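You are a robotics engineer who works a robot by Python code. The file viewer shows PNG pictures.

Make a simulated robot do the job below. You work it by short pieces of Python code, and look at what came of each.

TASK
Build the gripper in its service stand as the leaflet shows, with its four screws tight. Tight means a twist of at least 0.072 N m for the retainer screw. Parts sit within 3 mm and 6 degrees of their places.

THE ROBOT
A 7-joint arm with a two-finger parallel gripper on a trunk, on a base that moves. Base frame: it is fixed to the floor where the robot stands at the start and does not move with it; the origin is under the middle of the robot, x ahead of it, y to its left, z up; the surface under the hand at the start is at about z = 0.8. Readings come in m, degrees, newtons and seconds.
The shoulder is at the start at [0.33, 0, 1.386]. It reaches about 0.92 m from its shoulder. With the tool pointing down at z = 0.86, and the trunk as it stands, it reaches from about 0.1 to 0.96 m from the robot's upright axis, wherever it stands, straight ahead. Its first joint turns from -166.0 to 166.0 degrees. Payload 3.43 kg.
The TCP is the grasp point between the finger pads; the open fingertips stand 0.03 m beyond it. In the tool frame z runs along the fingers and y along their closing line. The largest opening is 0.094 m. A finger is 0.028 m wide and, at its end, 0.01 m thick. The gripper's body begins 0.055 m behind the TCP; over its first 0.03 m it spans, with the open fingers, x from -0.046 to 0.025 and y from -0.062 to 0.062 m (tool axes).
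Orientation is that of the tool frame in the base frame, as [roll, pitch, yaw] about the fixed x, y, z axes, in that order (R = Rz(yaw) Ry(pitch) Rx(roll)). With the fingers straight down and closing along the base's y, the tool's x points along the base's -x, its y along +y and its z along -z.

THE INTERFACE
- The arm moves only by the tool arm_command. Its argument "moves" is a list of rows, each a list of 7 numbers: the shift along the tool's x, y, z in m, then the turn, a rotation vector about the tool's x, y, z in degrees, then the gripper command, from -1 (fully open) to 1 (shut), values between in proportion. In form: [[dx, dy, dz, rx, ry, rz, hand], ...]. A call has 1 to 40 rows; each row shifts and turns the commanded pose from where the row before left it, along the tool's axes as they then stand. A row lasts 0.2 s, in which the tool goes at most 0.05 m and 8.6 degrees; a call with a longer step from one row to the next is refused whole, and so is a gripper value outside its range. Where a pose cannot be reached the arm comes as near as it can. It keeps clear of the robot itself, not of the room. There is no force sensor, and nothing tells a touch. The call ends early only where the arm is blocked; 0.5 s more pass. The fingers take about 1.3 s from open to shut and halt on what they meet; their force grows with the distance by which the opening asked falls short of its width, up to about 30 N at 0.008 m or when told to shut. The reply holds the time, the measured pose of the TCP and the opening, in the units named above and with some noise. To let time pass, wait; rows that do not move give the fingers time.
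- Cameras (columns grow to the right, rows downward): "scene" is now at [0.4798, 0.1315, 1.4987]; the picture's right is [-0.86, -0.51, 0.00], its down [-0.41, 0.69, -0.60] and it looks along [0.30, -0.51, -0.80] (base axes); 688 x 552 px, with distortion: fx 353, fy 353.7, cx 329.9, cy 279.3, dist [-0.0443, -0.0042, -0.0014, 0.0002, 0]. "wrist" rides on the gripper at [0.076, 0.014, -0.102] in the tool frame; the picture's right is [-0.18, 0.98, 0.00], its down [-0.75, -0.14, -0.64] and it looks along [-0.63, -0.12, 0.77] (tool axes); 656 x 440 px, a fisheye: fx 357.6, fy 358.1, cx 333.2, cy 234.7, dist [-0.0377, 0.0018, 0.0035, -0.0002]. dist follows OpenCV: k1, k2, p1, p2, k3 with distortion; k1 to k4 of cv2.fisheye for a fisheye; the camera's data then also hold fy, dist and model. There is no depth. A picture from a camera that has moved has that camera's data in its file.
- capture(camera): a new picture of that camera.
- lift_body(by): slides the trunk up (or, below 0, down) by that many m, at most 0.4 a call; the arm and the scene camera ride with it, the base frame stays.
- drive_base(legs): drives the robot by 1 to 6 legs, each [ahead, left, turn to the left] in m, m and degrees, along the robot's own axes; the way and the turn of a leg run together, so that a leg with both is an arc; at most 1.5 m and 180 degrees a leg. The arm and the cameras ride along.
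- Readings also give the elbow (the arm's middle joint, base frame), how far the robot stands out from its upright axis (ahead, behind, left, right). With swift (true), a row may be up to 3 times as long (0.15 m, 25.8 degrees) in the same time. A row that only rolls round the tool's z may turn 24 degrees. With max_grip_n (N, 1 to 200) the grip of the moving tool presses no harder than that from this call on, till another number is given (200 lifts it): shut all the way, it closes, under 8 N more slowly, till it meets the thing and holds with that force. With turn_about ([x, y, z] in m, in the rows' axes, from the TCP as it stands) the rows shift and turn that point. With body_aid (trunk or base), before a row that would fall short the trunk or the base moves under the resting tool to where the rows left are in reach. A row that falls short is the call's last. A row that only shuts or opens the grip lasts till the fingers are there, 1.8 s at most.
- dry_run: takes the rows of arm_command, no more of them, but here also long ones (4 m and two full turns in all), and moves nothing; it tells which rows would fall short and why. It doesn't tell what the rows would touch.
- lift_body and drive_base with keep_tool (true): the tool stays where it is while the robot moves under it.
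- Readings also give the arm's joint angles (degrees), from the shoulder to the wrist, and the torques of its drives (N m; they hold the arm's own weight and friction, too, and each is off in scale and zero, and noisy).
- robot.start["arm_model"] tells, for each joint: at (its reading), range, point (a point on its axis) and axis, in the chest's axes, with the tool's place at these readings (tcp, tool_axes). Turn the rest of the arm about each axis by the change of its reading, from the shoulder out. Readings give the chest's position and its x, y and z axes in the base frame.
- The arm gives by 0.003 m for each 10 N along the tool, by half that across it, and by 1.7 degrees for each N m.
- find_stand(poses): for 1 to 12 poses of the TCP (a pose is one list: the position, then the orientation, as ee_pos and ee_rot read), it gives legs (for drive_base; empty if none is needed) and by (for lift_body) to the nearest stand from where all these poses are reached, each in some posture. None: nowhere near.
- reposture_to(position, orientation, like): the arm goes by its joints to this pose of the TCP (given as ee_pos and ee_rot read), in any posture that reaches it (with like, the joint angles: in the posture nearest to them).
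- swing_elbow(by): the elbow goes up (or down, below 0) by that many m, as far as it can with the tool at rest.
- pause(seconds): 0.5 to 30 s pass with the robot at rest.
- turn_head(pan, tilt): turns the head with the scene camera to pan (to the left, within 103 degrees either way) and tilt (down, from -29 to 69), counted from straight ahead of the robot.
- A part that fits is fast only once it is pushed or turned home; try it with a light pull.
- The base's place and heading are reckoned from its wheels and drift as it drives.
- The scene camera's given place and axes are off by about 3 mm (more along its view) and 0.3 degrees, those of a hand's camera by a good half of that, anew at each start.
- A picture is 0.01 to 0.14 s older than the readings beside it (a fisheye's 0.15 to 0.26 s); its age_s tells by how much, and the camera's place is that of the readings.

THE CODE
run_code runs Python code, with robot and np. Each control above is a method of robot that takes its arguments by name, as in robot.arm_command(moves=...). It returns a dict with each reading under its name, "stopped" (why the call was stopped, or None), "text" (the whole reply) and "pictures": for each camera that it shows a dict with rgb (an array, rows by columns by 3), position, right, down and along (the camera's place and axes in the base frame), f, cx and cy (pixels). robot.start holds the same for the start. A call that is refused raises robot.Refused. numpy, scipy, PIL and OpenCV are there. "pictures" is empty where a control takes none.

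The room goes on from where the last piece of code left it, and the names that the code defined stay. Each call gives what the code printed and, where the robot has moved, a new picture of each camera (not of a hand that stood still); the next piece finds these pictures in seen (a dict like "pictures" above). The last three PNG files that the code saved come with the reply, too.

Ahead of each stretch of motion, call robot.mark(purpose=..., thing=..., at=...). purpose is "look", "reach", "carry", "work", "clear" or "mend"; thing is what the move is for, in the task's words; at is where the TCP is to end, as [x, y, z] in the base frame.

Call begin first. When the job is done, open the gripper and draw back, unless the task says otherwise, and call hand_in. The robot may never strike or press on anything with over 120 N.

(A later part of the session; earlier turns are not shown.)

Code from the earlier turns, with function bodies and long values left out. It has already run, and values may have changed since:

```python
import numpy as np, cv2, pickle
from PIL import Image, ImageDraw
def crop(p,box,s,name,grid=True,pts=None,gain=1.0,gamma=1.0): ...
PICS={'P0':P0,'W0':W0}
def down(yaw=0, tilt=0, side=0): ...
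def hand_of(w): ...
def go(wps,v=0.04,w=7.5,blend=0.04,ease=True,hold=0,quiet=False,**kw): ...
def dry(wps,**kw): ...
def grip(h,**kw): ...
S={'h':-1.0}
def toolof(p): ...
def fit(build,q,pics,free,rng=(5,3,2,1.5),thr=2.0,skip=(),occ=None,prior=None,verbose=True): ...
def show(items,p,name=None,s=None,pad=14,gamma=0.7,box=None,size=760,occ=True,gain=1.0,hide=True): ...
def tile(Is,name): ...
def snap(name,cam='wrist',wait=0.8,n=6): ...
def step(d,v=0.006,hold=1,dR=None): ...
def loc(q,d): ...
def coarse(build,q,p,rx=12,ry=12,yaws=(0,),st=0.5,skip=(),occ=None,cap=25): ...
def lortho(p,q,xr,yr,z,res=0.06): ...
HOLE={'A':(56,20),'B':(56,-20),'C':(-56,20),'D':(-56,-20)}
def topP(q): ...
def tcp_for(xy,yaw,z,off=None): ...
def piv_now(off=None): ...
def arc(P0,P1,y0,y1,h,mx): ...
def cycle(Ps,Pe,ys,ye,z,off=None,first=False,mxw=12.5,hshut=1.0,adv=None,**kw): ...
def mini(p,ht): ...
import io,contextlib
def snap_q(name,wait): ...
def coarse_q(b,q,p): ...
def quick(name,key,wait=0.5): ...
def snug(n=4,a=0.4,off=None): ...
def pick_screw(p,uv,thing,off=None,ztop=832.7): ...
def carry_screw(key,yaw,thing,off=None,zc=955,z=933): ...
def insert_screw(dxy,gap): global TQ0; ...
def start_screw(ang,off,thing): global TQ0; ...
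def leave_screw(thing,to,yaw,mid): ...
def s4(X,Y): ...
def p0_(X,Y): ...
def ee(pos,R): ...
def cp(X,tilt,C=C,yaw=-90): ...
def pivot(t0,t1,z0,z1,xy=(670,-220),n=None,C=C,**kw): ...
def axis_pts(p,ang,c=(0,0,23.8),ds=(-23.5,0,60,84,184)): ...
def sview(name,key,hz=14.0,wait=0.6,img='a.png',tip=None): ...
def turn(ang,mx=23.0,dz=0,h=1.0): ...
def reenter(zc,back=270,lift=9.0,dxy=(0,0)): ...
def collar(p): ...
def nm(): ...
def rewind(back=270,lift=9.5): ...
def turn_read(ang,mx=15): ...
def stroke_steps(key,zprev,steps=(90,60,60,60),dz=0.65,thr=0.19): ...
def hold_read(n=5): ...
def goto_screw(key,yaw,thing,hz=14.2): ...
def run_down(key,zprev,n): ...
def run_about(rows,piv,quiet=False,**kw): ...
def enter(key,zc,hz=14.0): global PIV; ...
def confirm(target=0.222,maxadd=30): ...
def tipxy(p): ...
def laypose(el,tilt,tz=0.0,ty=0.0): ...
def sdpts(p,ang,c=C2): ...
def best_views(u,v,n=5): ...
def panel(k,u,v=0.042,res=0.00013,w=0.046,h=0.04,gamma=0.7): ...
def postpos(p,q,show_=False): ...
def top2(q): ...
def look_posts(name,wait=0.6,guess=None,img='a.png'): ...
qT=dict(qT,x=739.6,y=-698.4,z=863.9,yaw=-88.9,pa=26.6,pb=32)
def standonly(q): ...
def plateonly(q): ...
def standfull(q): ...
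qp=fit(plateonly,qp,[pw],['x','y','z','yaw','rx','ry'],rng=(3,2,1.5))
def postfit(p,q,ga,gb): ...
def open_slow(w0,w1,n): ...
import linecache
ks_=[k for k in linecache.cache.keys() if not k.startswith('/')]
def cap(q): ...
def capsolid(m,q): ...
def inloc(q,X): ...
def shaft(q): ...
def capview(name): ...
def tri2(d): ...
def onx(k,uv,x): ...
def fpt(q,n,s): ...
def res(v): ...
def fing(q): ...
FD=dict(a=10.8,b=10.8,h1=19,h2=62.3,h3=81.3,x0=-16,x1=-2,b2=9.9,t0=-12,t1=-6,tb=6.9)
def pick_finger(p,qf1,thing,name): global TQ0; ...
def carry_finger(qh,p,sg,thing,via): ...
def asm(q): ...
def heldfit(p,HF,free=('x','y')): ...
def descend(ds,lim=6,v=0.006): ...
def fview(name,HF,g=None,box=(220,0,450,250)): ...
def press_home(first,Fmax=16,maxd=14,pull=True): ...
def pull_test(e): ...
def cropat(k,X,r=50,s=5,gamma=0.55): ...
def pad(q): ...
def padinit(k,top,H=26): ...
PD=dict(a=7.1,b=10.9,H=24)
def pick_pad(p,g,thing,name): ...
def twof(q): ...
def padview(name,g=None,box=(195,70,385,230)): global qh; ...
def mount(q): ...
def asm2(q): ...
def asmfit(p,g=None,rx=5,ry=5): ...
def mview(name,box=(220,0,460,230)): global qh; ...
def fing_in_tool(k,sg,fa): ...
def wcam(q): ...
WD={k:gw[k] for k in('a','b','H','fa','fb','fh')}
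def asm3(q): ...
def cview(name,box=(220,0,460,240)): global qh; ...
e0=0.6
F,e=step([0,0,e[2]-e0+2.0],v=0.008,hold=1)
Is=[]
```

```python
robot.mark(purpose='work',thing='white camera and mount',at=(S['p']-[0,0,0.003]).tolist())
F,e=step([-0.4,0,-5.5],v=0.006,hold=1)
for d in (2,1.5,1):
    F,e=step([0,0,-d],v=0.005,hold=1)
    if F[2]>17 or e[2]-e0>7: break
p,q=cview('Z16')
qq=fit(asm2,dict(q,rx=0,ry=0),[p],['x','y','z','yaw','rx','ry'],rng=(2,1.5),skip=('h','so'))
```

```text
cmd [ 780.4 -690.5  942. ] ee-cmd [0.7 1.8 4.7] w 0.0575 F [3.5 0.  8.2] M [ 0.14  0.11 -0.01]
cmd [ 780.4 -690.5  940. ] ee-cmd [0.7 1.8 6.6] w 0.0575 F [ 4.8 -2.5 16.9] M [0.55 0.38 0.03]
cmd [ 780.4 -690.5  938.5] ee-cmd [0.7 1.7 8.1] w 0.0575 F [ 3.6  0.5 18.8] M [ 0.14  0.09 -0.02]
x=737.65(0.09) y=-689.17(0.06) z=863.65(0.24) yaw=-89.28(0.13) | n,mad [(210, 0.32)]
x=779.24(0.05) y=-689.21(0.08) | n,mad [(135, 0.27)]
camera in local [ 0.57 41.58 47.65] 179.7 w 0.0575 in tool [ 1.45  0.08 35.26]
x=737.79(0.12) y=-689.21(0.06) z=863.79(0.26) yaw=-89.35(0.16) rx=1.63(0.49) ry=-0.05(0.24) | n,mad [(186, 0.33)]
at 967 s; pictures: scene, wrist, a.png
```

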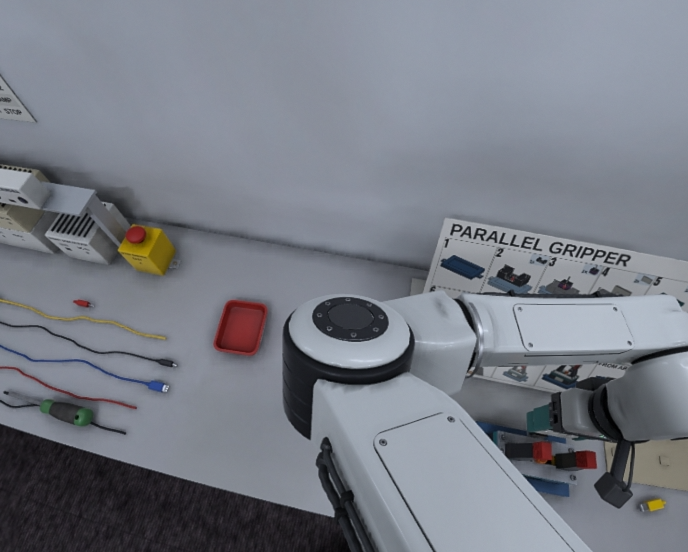

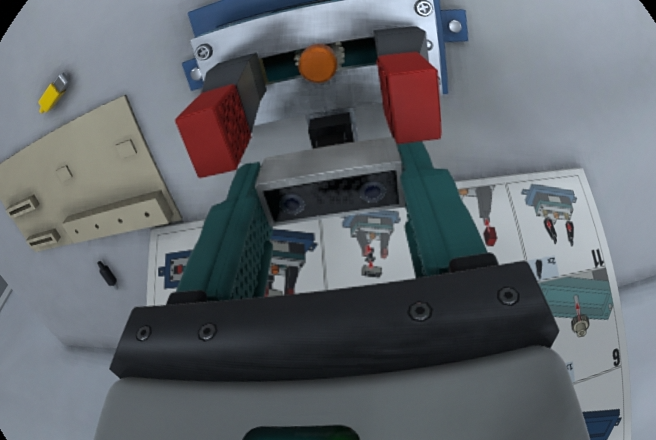

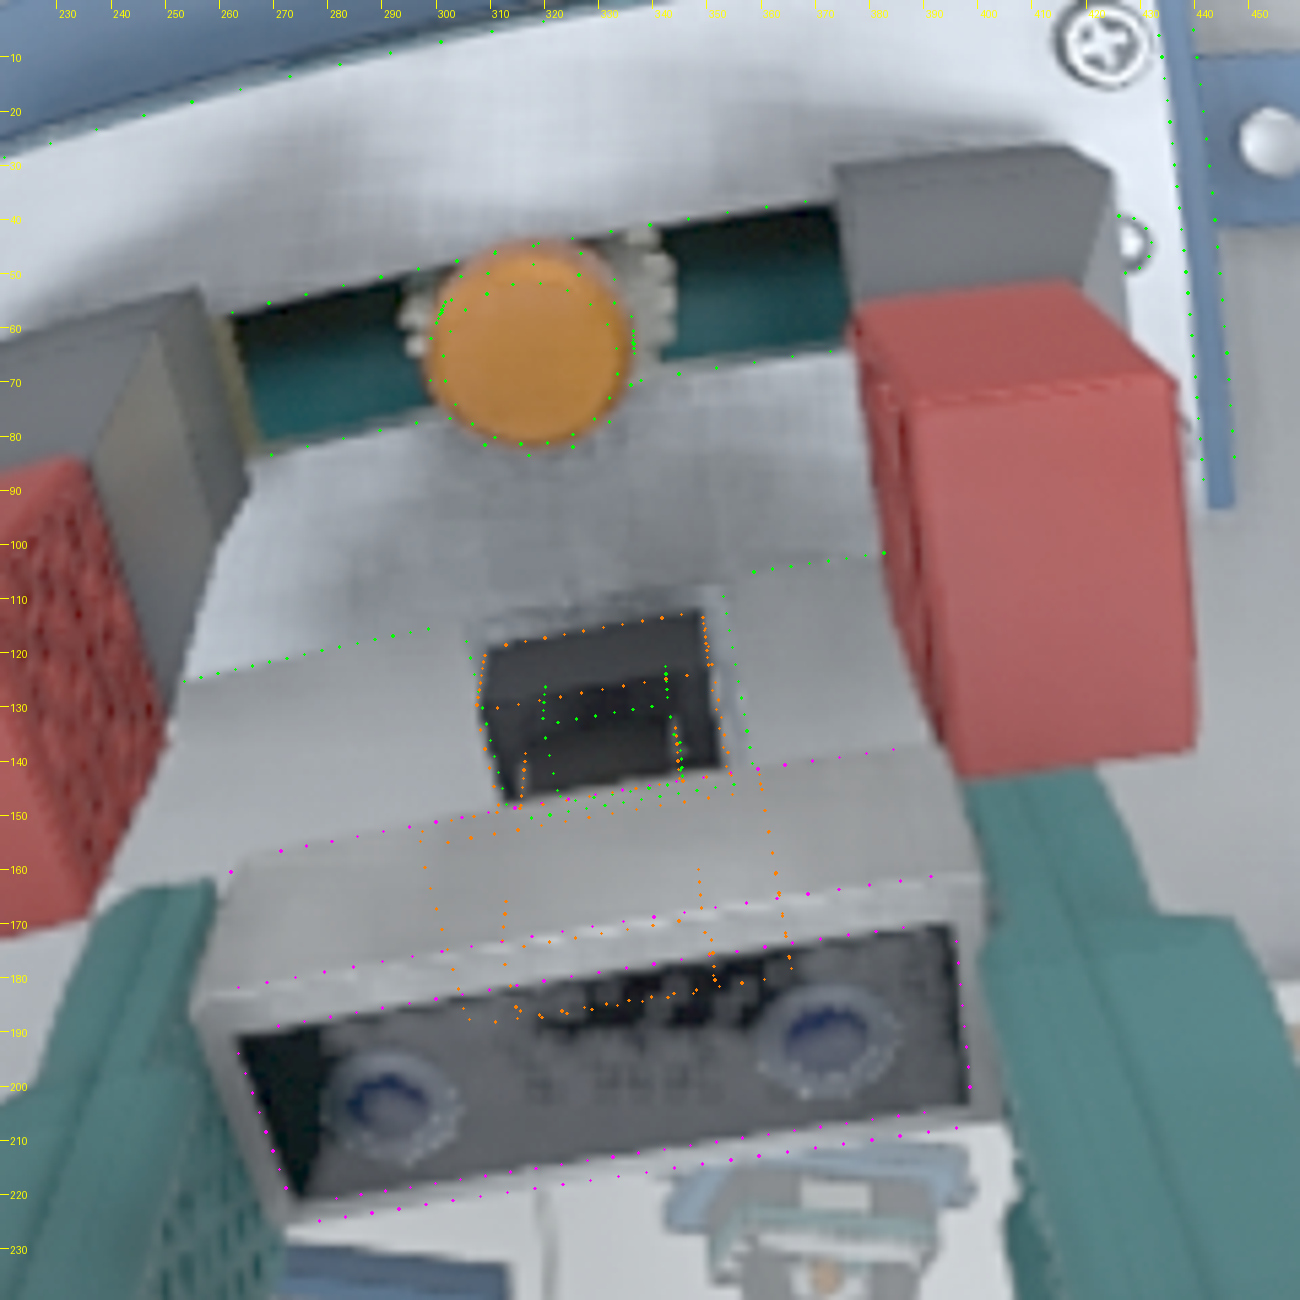

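```python
F,e=step([0,0,6.6],v=0.01,hold=0)
robot.mark(purpose='clear',thing='white camera',at=(S['p']+[-0.03,0,0.11]).tolist())
grip(hand_of(0.080))
p0=S['p'].copy()
go([(p0+[0,0,0.065],None),(p0+[-0.035,0,0.095],None,-1.0)],v=0.025,blend=0.02,quiet=True)
p=snap('Z17',wait=0.6);q=asmfit(p,None,4,4)
qq=fit(asm2,dict(q,rx=0,ry=0),[p],['x','y','z','yaw','rx','ry'],rng=(2,1.5),skip=('h','so'))
g_=fit(twof,dict(q,**FD,fz=6.5),[p],['fa','fb','fay','fby'],rng=(3,2,1.5),skip=('tt','tv','ft'))
its=[(asm2,q),(twof,g_)]
for sx in(-31.5,31):
    X=loc(q,[sx,0,68.8]);gp=fit(pad,dict(PD,x=X[0],y=X[1],z=X[2],yaw=q['yaw']),[p],['x','y','yaw'],rng=(2,1.5));print(inloc(q,[gp['x'],gp['y'],gp['z']]).round(2));its.append((pad,gp))
X=loc(q,[0.4,41.3,48]);gc=fit(wcam,dict(WD,x=X[0],y=X[1],z=X[2],yaw=q['yaw']),[p],['x','y','z','yaw'],rng=(2,1.5));print(inloc(q,[gc['x'],gc['y'],gc['z']]).round(2),gc['yaw']-q['yaw']);its.append((wcam,gc))
show(its,p,'a.png',size=1400,pad=10,occ=False,gamma=0.55)
```

```text
cmd [ 780.4 -690.5  945.1] ee-cmd [0.7 1.6 1.6] w 0.0575 F [ 4.1 -2.1 -1.5] M [ 0.4   0.24 -0.1 ]
t 968.1 pos [0.7793, -0.6886, 0.9465] rot [-179.9, -0.2, -179.2] w 0.0801 err mm [-1.1  1.9  1.4] deg [-0.1  0.2  0.3] stop None
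   q [-46.3, 63.0, 111.3, 115.2, -56.7, -84.3, -75.7] tq [0.06, 12.1, -8.67, 5.23, -1.08, 0.0, 0.14]
Z17 tool [ 745.6 -688.5 1039.8] [-1.7981e+02 -1.4000e-01 -1.7934e+02] w 0.0941 | -cmd [ 0.2  2.  -0.3] [-0.19  0.14  0.16] cam-ee [ 1.4 -1.9  0.9] fk-tool [-0.4 -0.5  0.1]
x=737.45(0.10) y=-688.23(0.07) z=863.46(0.35) yaw=-89.36(0.11) | n,mad [(298, 0.26)]
x=737.32(0.15) y=-688.19(0.08) z=863.60(0.43) yaw=-89.26(0.15) rx=-0.78(0.62) ry=0.75(0.43) | n,mad [(226, 0.2)]
fa=40.71(0.09) fb=40.05(0.10) fay=0.00(0.16) fby=-0.55(0.19) | n,mad [(206, 0.25)]
x=737.38(0.11) y=-657.04(0.09) yaw=-89.64(0.54) | n,mad [(88, 0.26)]
[-31.18   0.27  68.8 ]
x=737.47(0.14) y=-719.25(0.14) yaw=-90.61(0.75) | n,mad [(77, 0.42)]
[31.02 -0.33 68.8 ]
x=779.54(0.32) y=-688.20(0.09) z=909.74(0.60) yaw=-89.46(0.25) | n,mad [(178, 0.2)]
[ 0.44 42.08 46.29] -0.1054109989760974
at 970 s; pictures: scene, wrist, a.png
```

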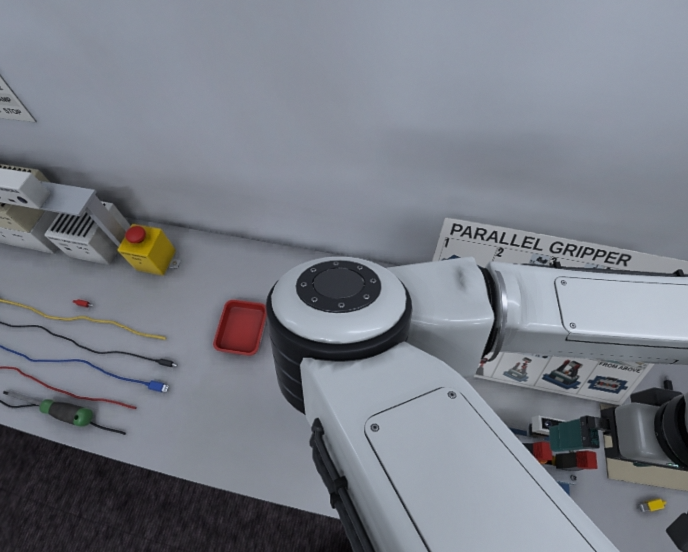

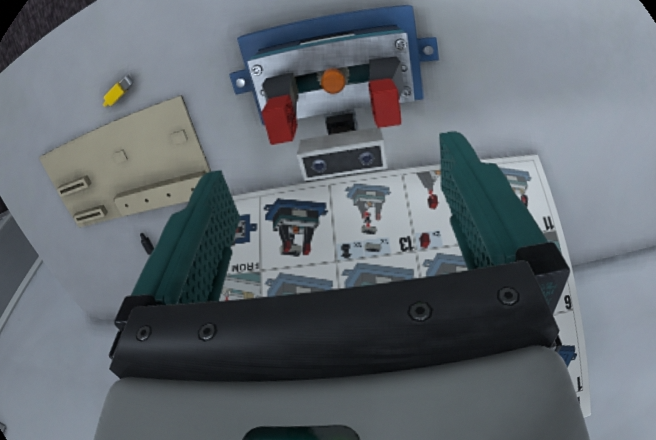

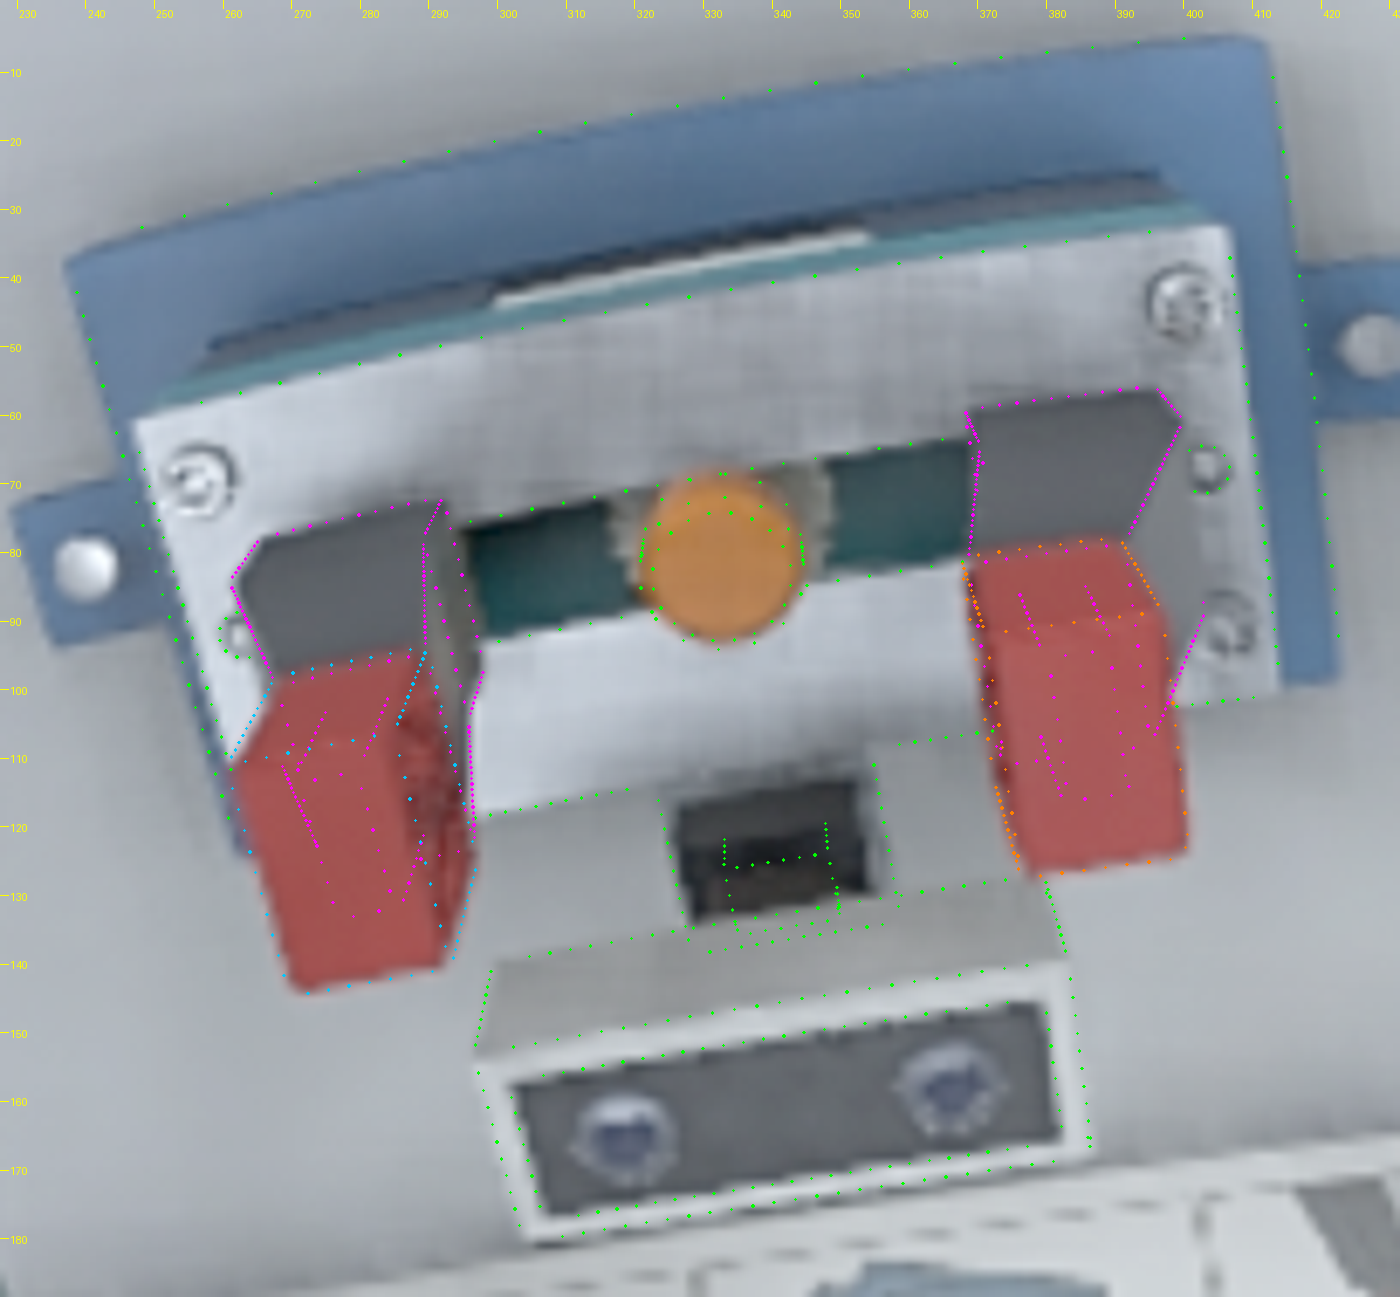

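```python
rows=[]
for key,ks in (('A',['T4','T7','T8','M0','V7','T2']),('D',['T7','T8','Z6','Z12','Z3','Z14']),('B',['T4','T7','T8','M0','Z6','T2']),('C',['T7','T8','M0','U7','X13','W7b'])):
    Is=[]
    for k in ks:
        pp=PICS[k]
        with contextlib.redirect_stdout(io.StringIO()):
            if k in('M0',): qk=qp
            elif k=='T2': qk=fit(plateonly,dict(qp,y=-691,x=739.8),[pp],['x','y','z','yaw','rx','ry'],rng=(3,2,1.5))
            elif k[0] in 'TU':
                qk=coarse(top2,dict(qT,x=739.3,y=-691.3),pp,3,3,skip=('h',));qk=fit(top2,qk,[pp],['x','y','z','yaw'],rng=(2.5,2,1.5),skip=('h',))
            else: qk=asmfit(pp,dict(y=-690),4,4)
        hx,hy=HOLE[key];I=lortho(pp,qk,(hx-6,hx+6),(hy-6,hy+6),9.6,res=0.05)
        A=np.array(I).astype(float);A=255*np.clip((A-A.min())/(A.max()-A.min()),0,1);Is.append(A.astype(np.uint8)[:240,:240])
    rows.append(np.hstack(Is))
Image.fromarray(np.vstack(rows)).save('a.png')
print([ (k,round(np.degrees(np.arctan2(-toolof(PICS[k])[1][1,0],-toolof(PICS[k])[1][0,0])),1)) for k in ('O70','O73')])
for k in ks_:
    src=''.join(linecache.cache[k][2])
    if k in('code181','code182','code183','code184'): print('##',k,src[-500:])
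```

```text
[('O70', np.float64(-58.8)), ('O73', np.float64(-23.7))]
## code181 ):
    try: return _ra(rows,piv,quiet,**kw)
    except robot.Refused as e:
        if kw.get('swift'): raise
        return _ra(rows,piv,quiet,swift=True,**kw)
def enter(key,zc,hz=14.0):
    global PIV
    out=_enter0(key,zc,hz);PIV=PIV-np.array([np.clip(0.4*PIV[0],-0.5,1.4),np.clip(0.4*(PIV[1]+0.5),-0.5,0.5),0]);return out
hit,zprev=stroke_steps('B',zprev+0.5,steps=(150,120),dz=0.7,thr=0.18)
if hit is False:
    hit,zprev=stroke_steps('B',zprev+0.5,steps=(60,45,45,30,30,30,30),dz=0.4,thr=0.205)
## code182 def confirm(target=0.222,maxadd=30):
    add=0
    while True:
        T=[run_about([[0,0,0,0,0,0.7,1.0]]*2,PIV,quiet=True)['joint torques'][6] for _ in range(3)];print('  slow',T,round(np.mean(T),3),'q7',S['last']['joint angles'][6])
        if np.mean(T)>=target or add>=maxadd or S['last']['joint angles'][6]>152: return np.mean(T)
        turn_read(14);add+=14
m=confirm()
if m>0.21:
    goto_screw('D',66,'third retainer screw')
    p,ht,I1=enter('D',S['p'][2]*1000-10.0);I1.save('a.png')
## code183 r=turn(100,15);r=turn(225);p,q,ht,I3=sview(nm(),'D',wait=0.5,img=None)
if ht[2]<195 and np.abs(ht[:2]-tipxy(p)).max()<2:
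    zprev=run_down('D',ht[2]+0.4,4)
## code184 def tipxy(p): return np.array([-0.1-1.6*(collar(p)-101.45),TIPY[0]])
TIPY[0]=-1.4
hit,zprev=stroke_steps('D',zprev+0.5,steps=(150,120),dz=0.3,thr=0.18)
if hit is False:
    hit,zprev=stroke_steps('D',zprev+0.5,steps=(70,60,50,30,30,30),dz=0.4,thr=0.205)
at 970 s; pictures: a.png
```

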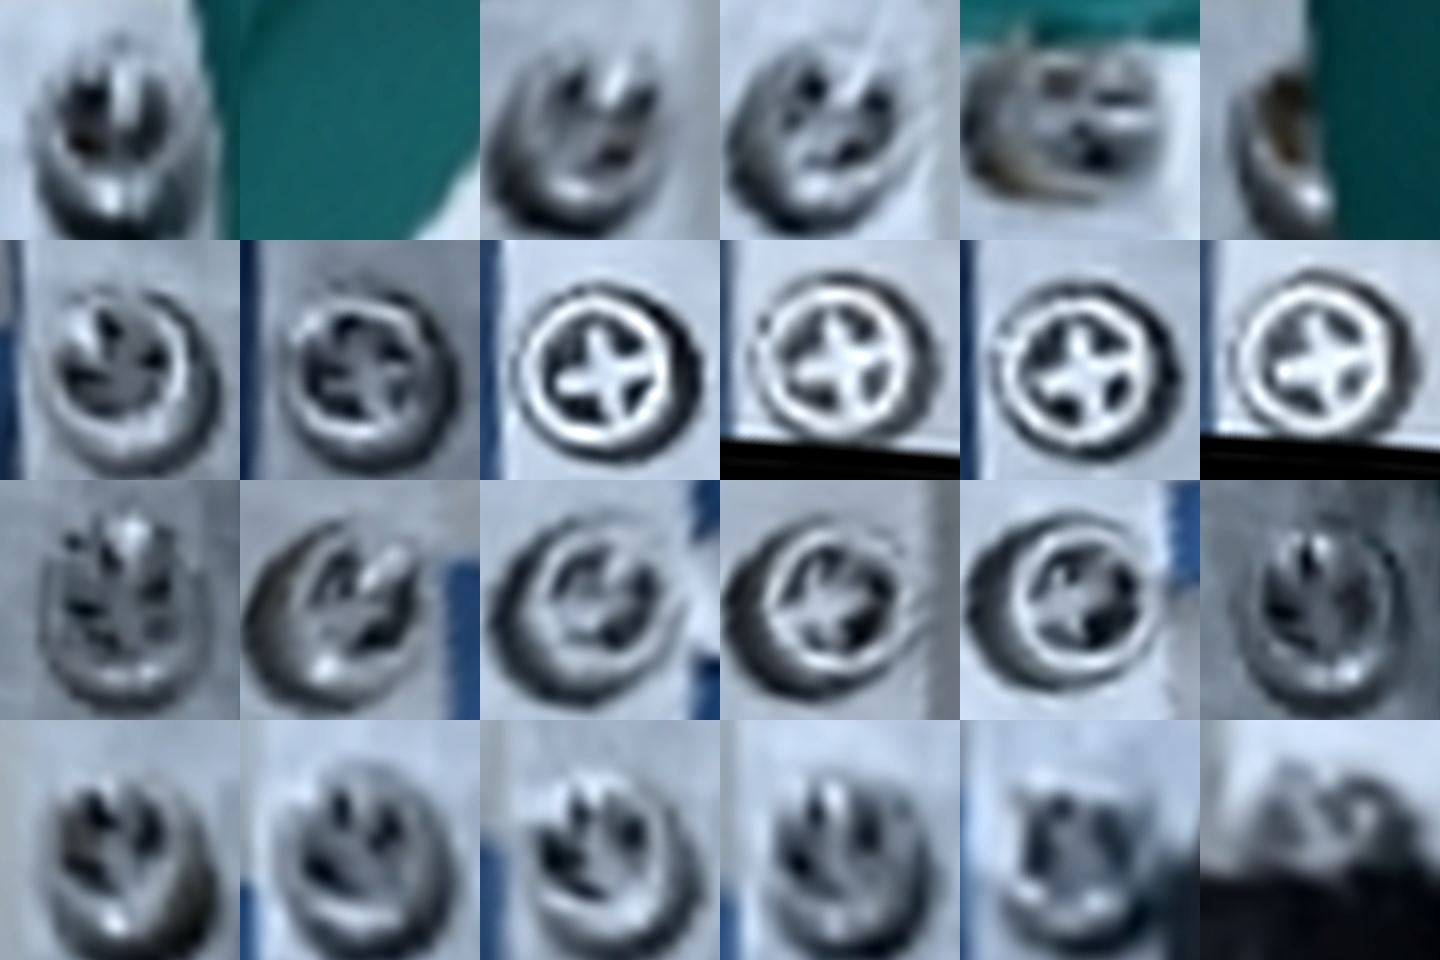

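```python
wp=[((0.645,-0.66,1.075),down(0),-1.0)]
dry(wp)
robot.mark(purpose='clear',thing='finished gripper',at=[0.645,-0.66,1.075])
go(wp,v=0.035)
p=snap('END',wait=1.0);ps_=snap('ENDs',cam='scene',wait=0)
q=asmfit(p,None,4,4)
g_=fit(twof,dict(q,**FD,fz=6.5),[p],['fa','fb','fay','fby'],rng=(3,2,1.5),skip=('tt','tv','ft'))
qq=fit(asm2,dict(q,rx=0,ry=0),[p],['x','y','z','yaw','rx','ry'],rng=(2,1.5),skip=('h','so'))
crop(p,(210,70,410,270),7,'a.png',gamma=0.7)
Image.fromarray(ps_['rgb']).resize((1376,1104),Image.LANCZOS).save('b.png')
```

```text
4 would fall short: row 4 (row 4: joint 4 at its end (1 is at the shoulder); short by 0.009 m and 0.0 degrees; the last pose is in reach with the trunk moved by -0.25 m; with body_aid the robot looks for a place from which the rows are in reach)
t 971.7 pos [0.6539, -0.6616, 1.0732] rot [179.8, 0.1, 179.9] w 0.0941 err mm [ 8.9 -1.6 -1.8] deg [ 0.2 -0.1 -0.1] stop None
   q [-41.9, 81.9, 112.2, 146.6, -66.9, -85.1, -106.5] tq [-0.78, 12.5, -6.91, 3.9, -1.05, 0.02, 0.11]
END tool [ 653.7 -661.5 1072.8] [ 1.7989e+02 -2.0000e-02  1.7979e+02] w 0.0941 | -cmd [ 8.7 -1.5 -2.2] [ 0.11  0.02 -0.21] cam-ee [ 0.6  1.3 -0.7] fk-tool [-0.1 -0.9  0.5]
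x=737.40(0.28) y=-688.80(0.10) z=862.12(0.53) yaw=-89.47(0.17) | n,mad [(276, 0.29)]
fa=40.69(0.12) fb=40.18(0.11) fay=0.15(0.24) fby=-0.24(0.28) | n,mad [(221, 0.2)]
x=737.14(0.39) y=-688.79(0.13) z=862.21(0.66) yaw=-89.51(0.25) rx=-0.65(0.62) ry=-0.06(0.48) | n,mad [(221, 0.23)]
at 973 s; pictures: scene, wrist, a.png, b.png
```

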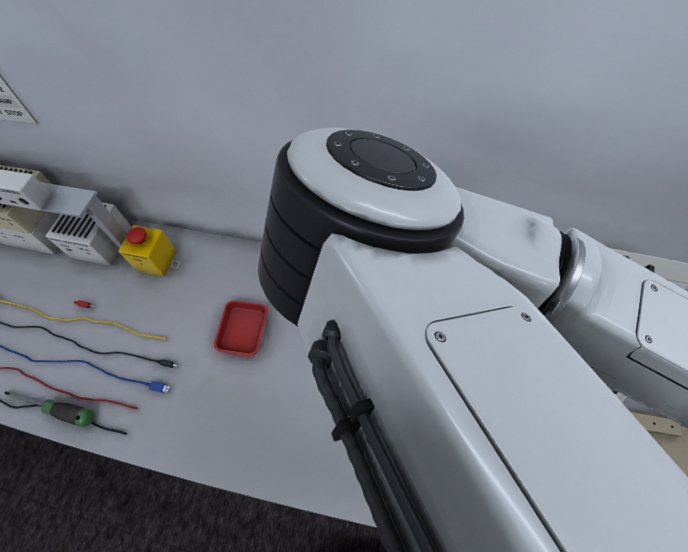

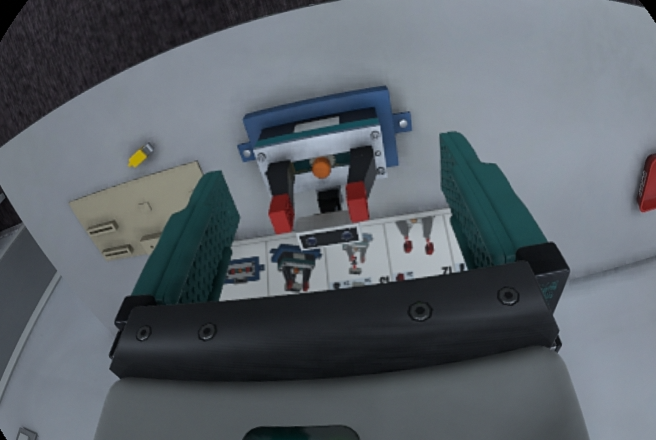

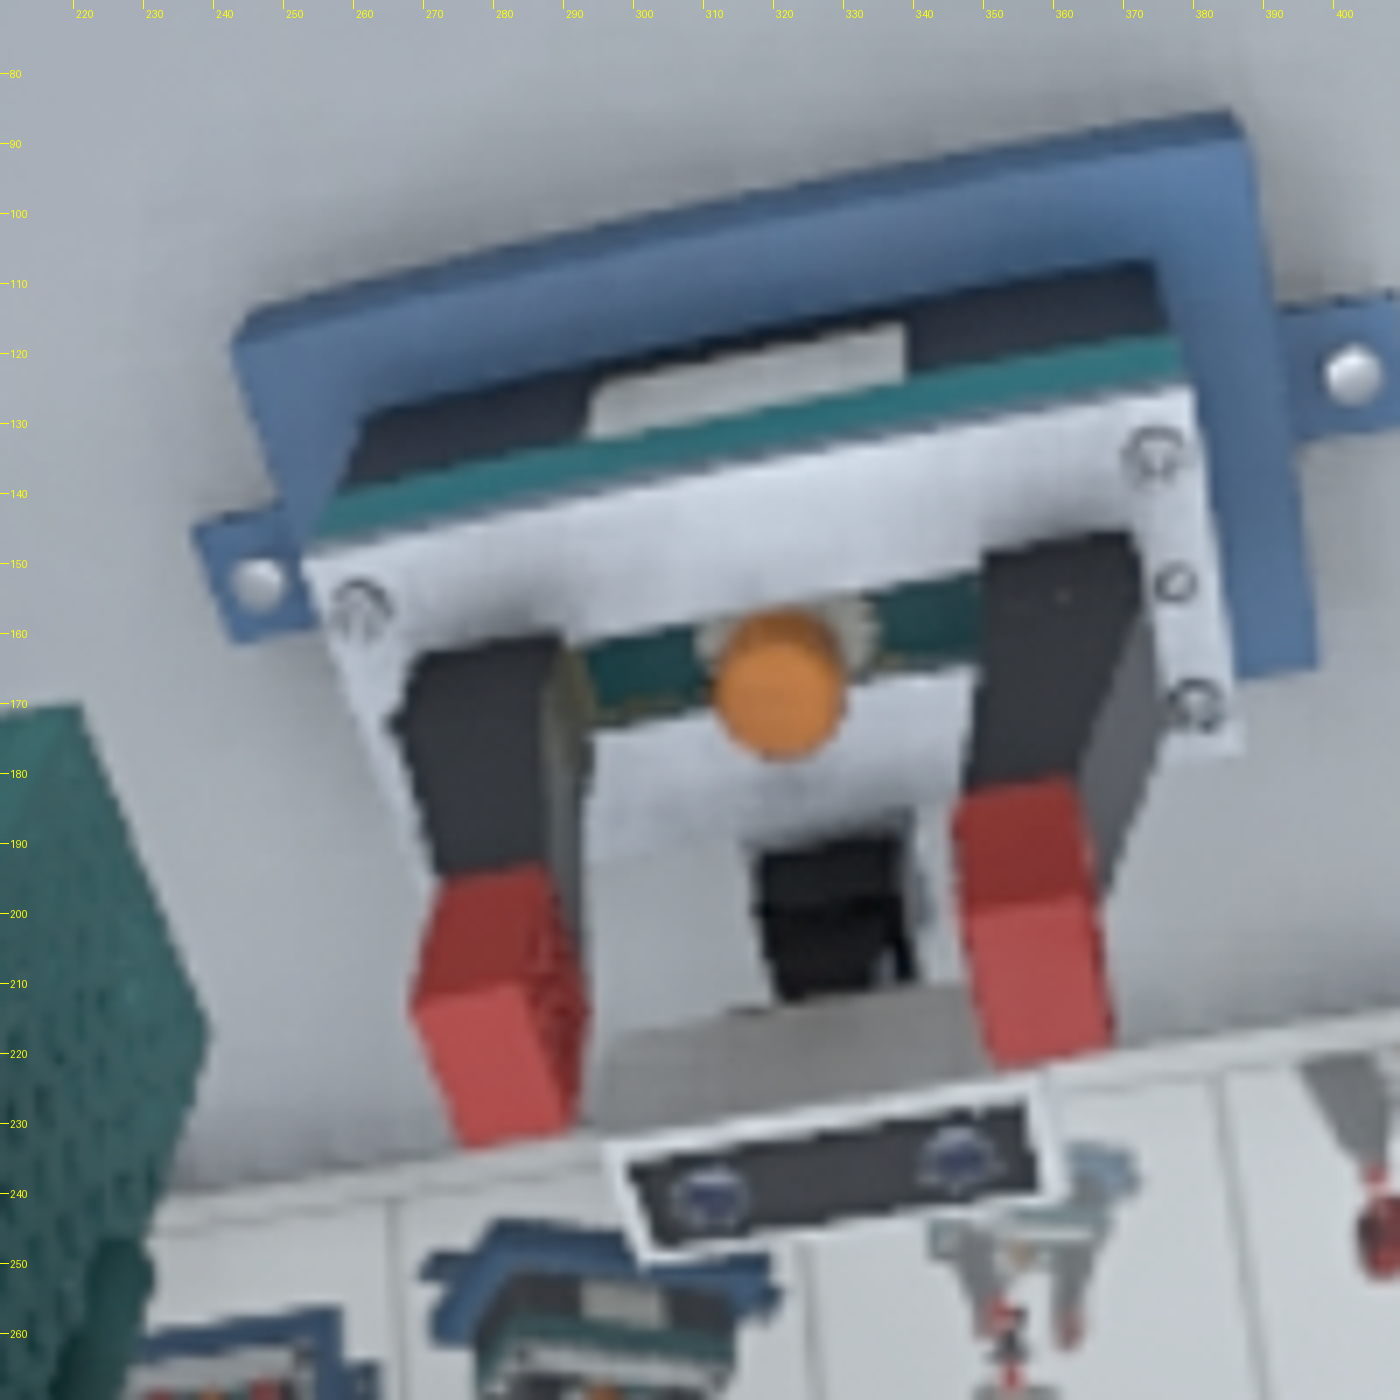

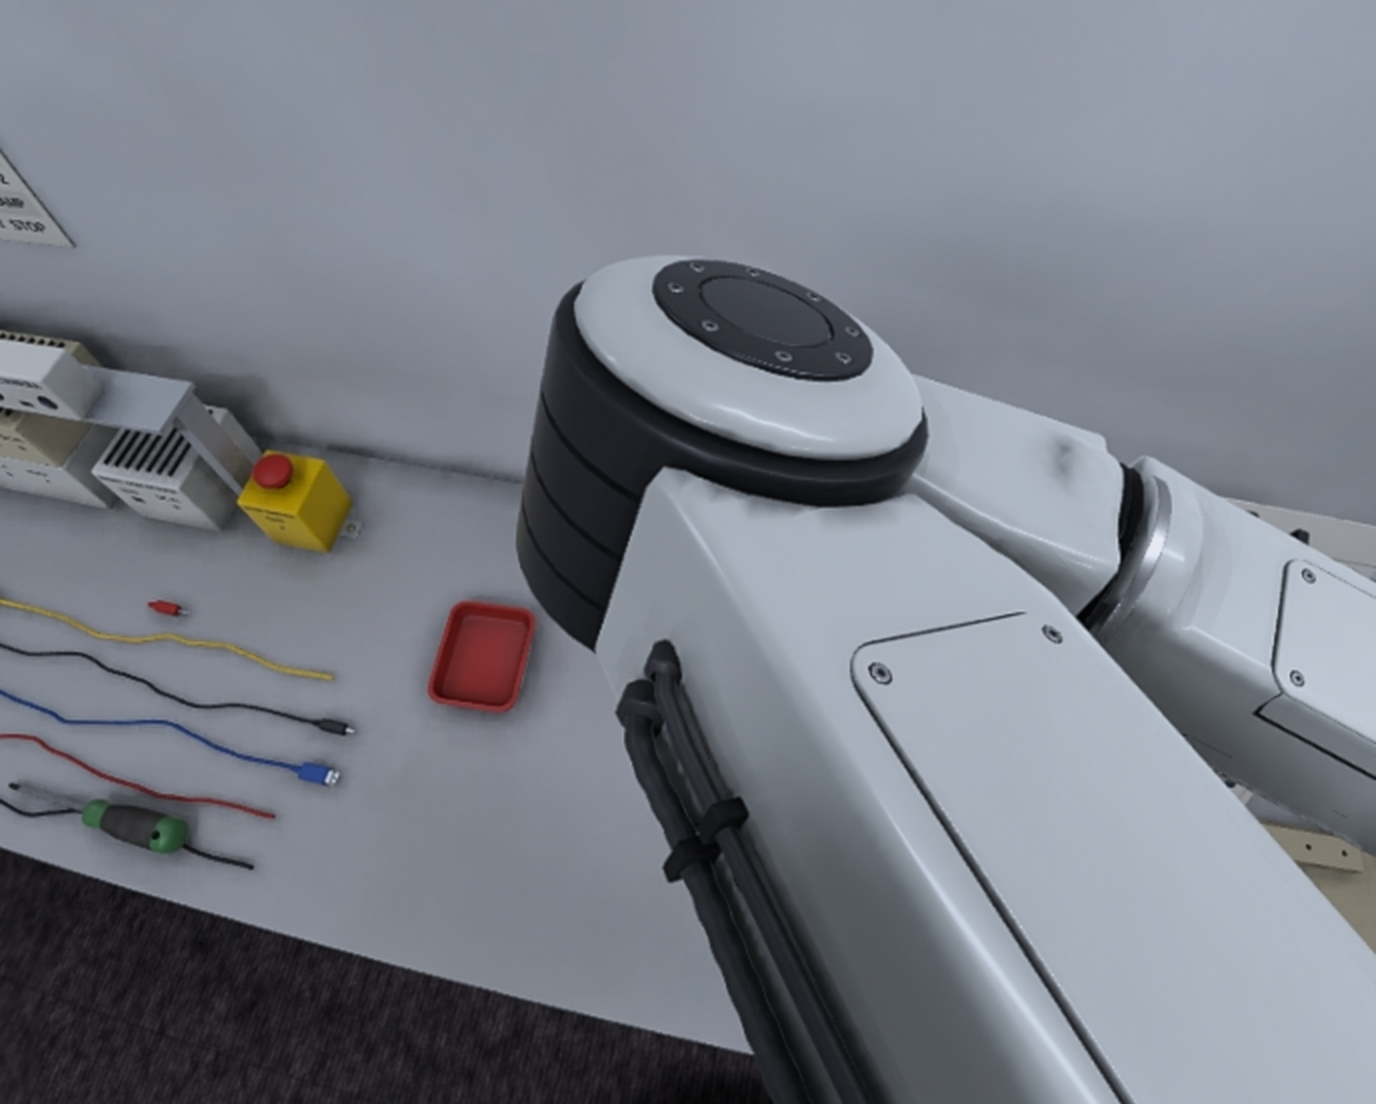

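Request:
hand_in()

```text
Handed in.
```

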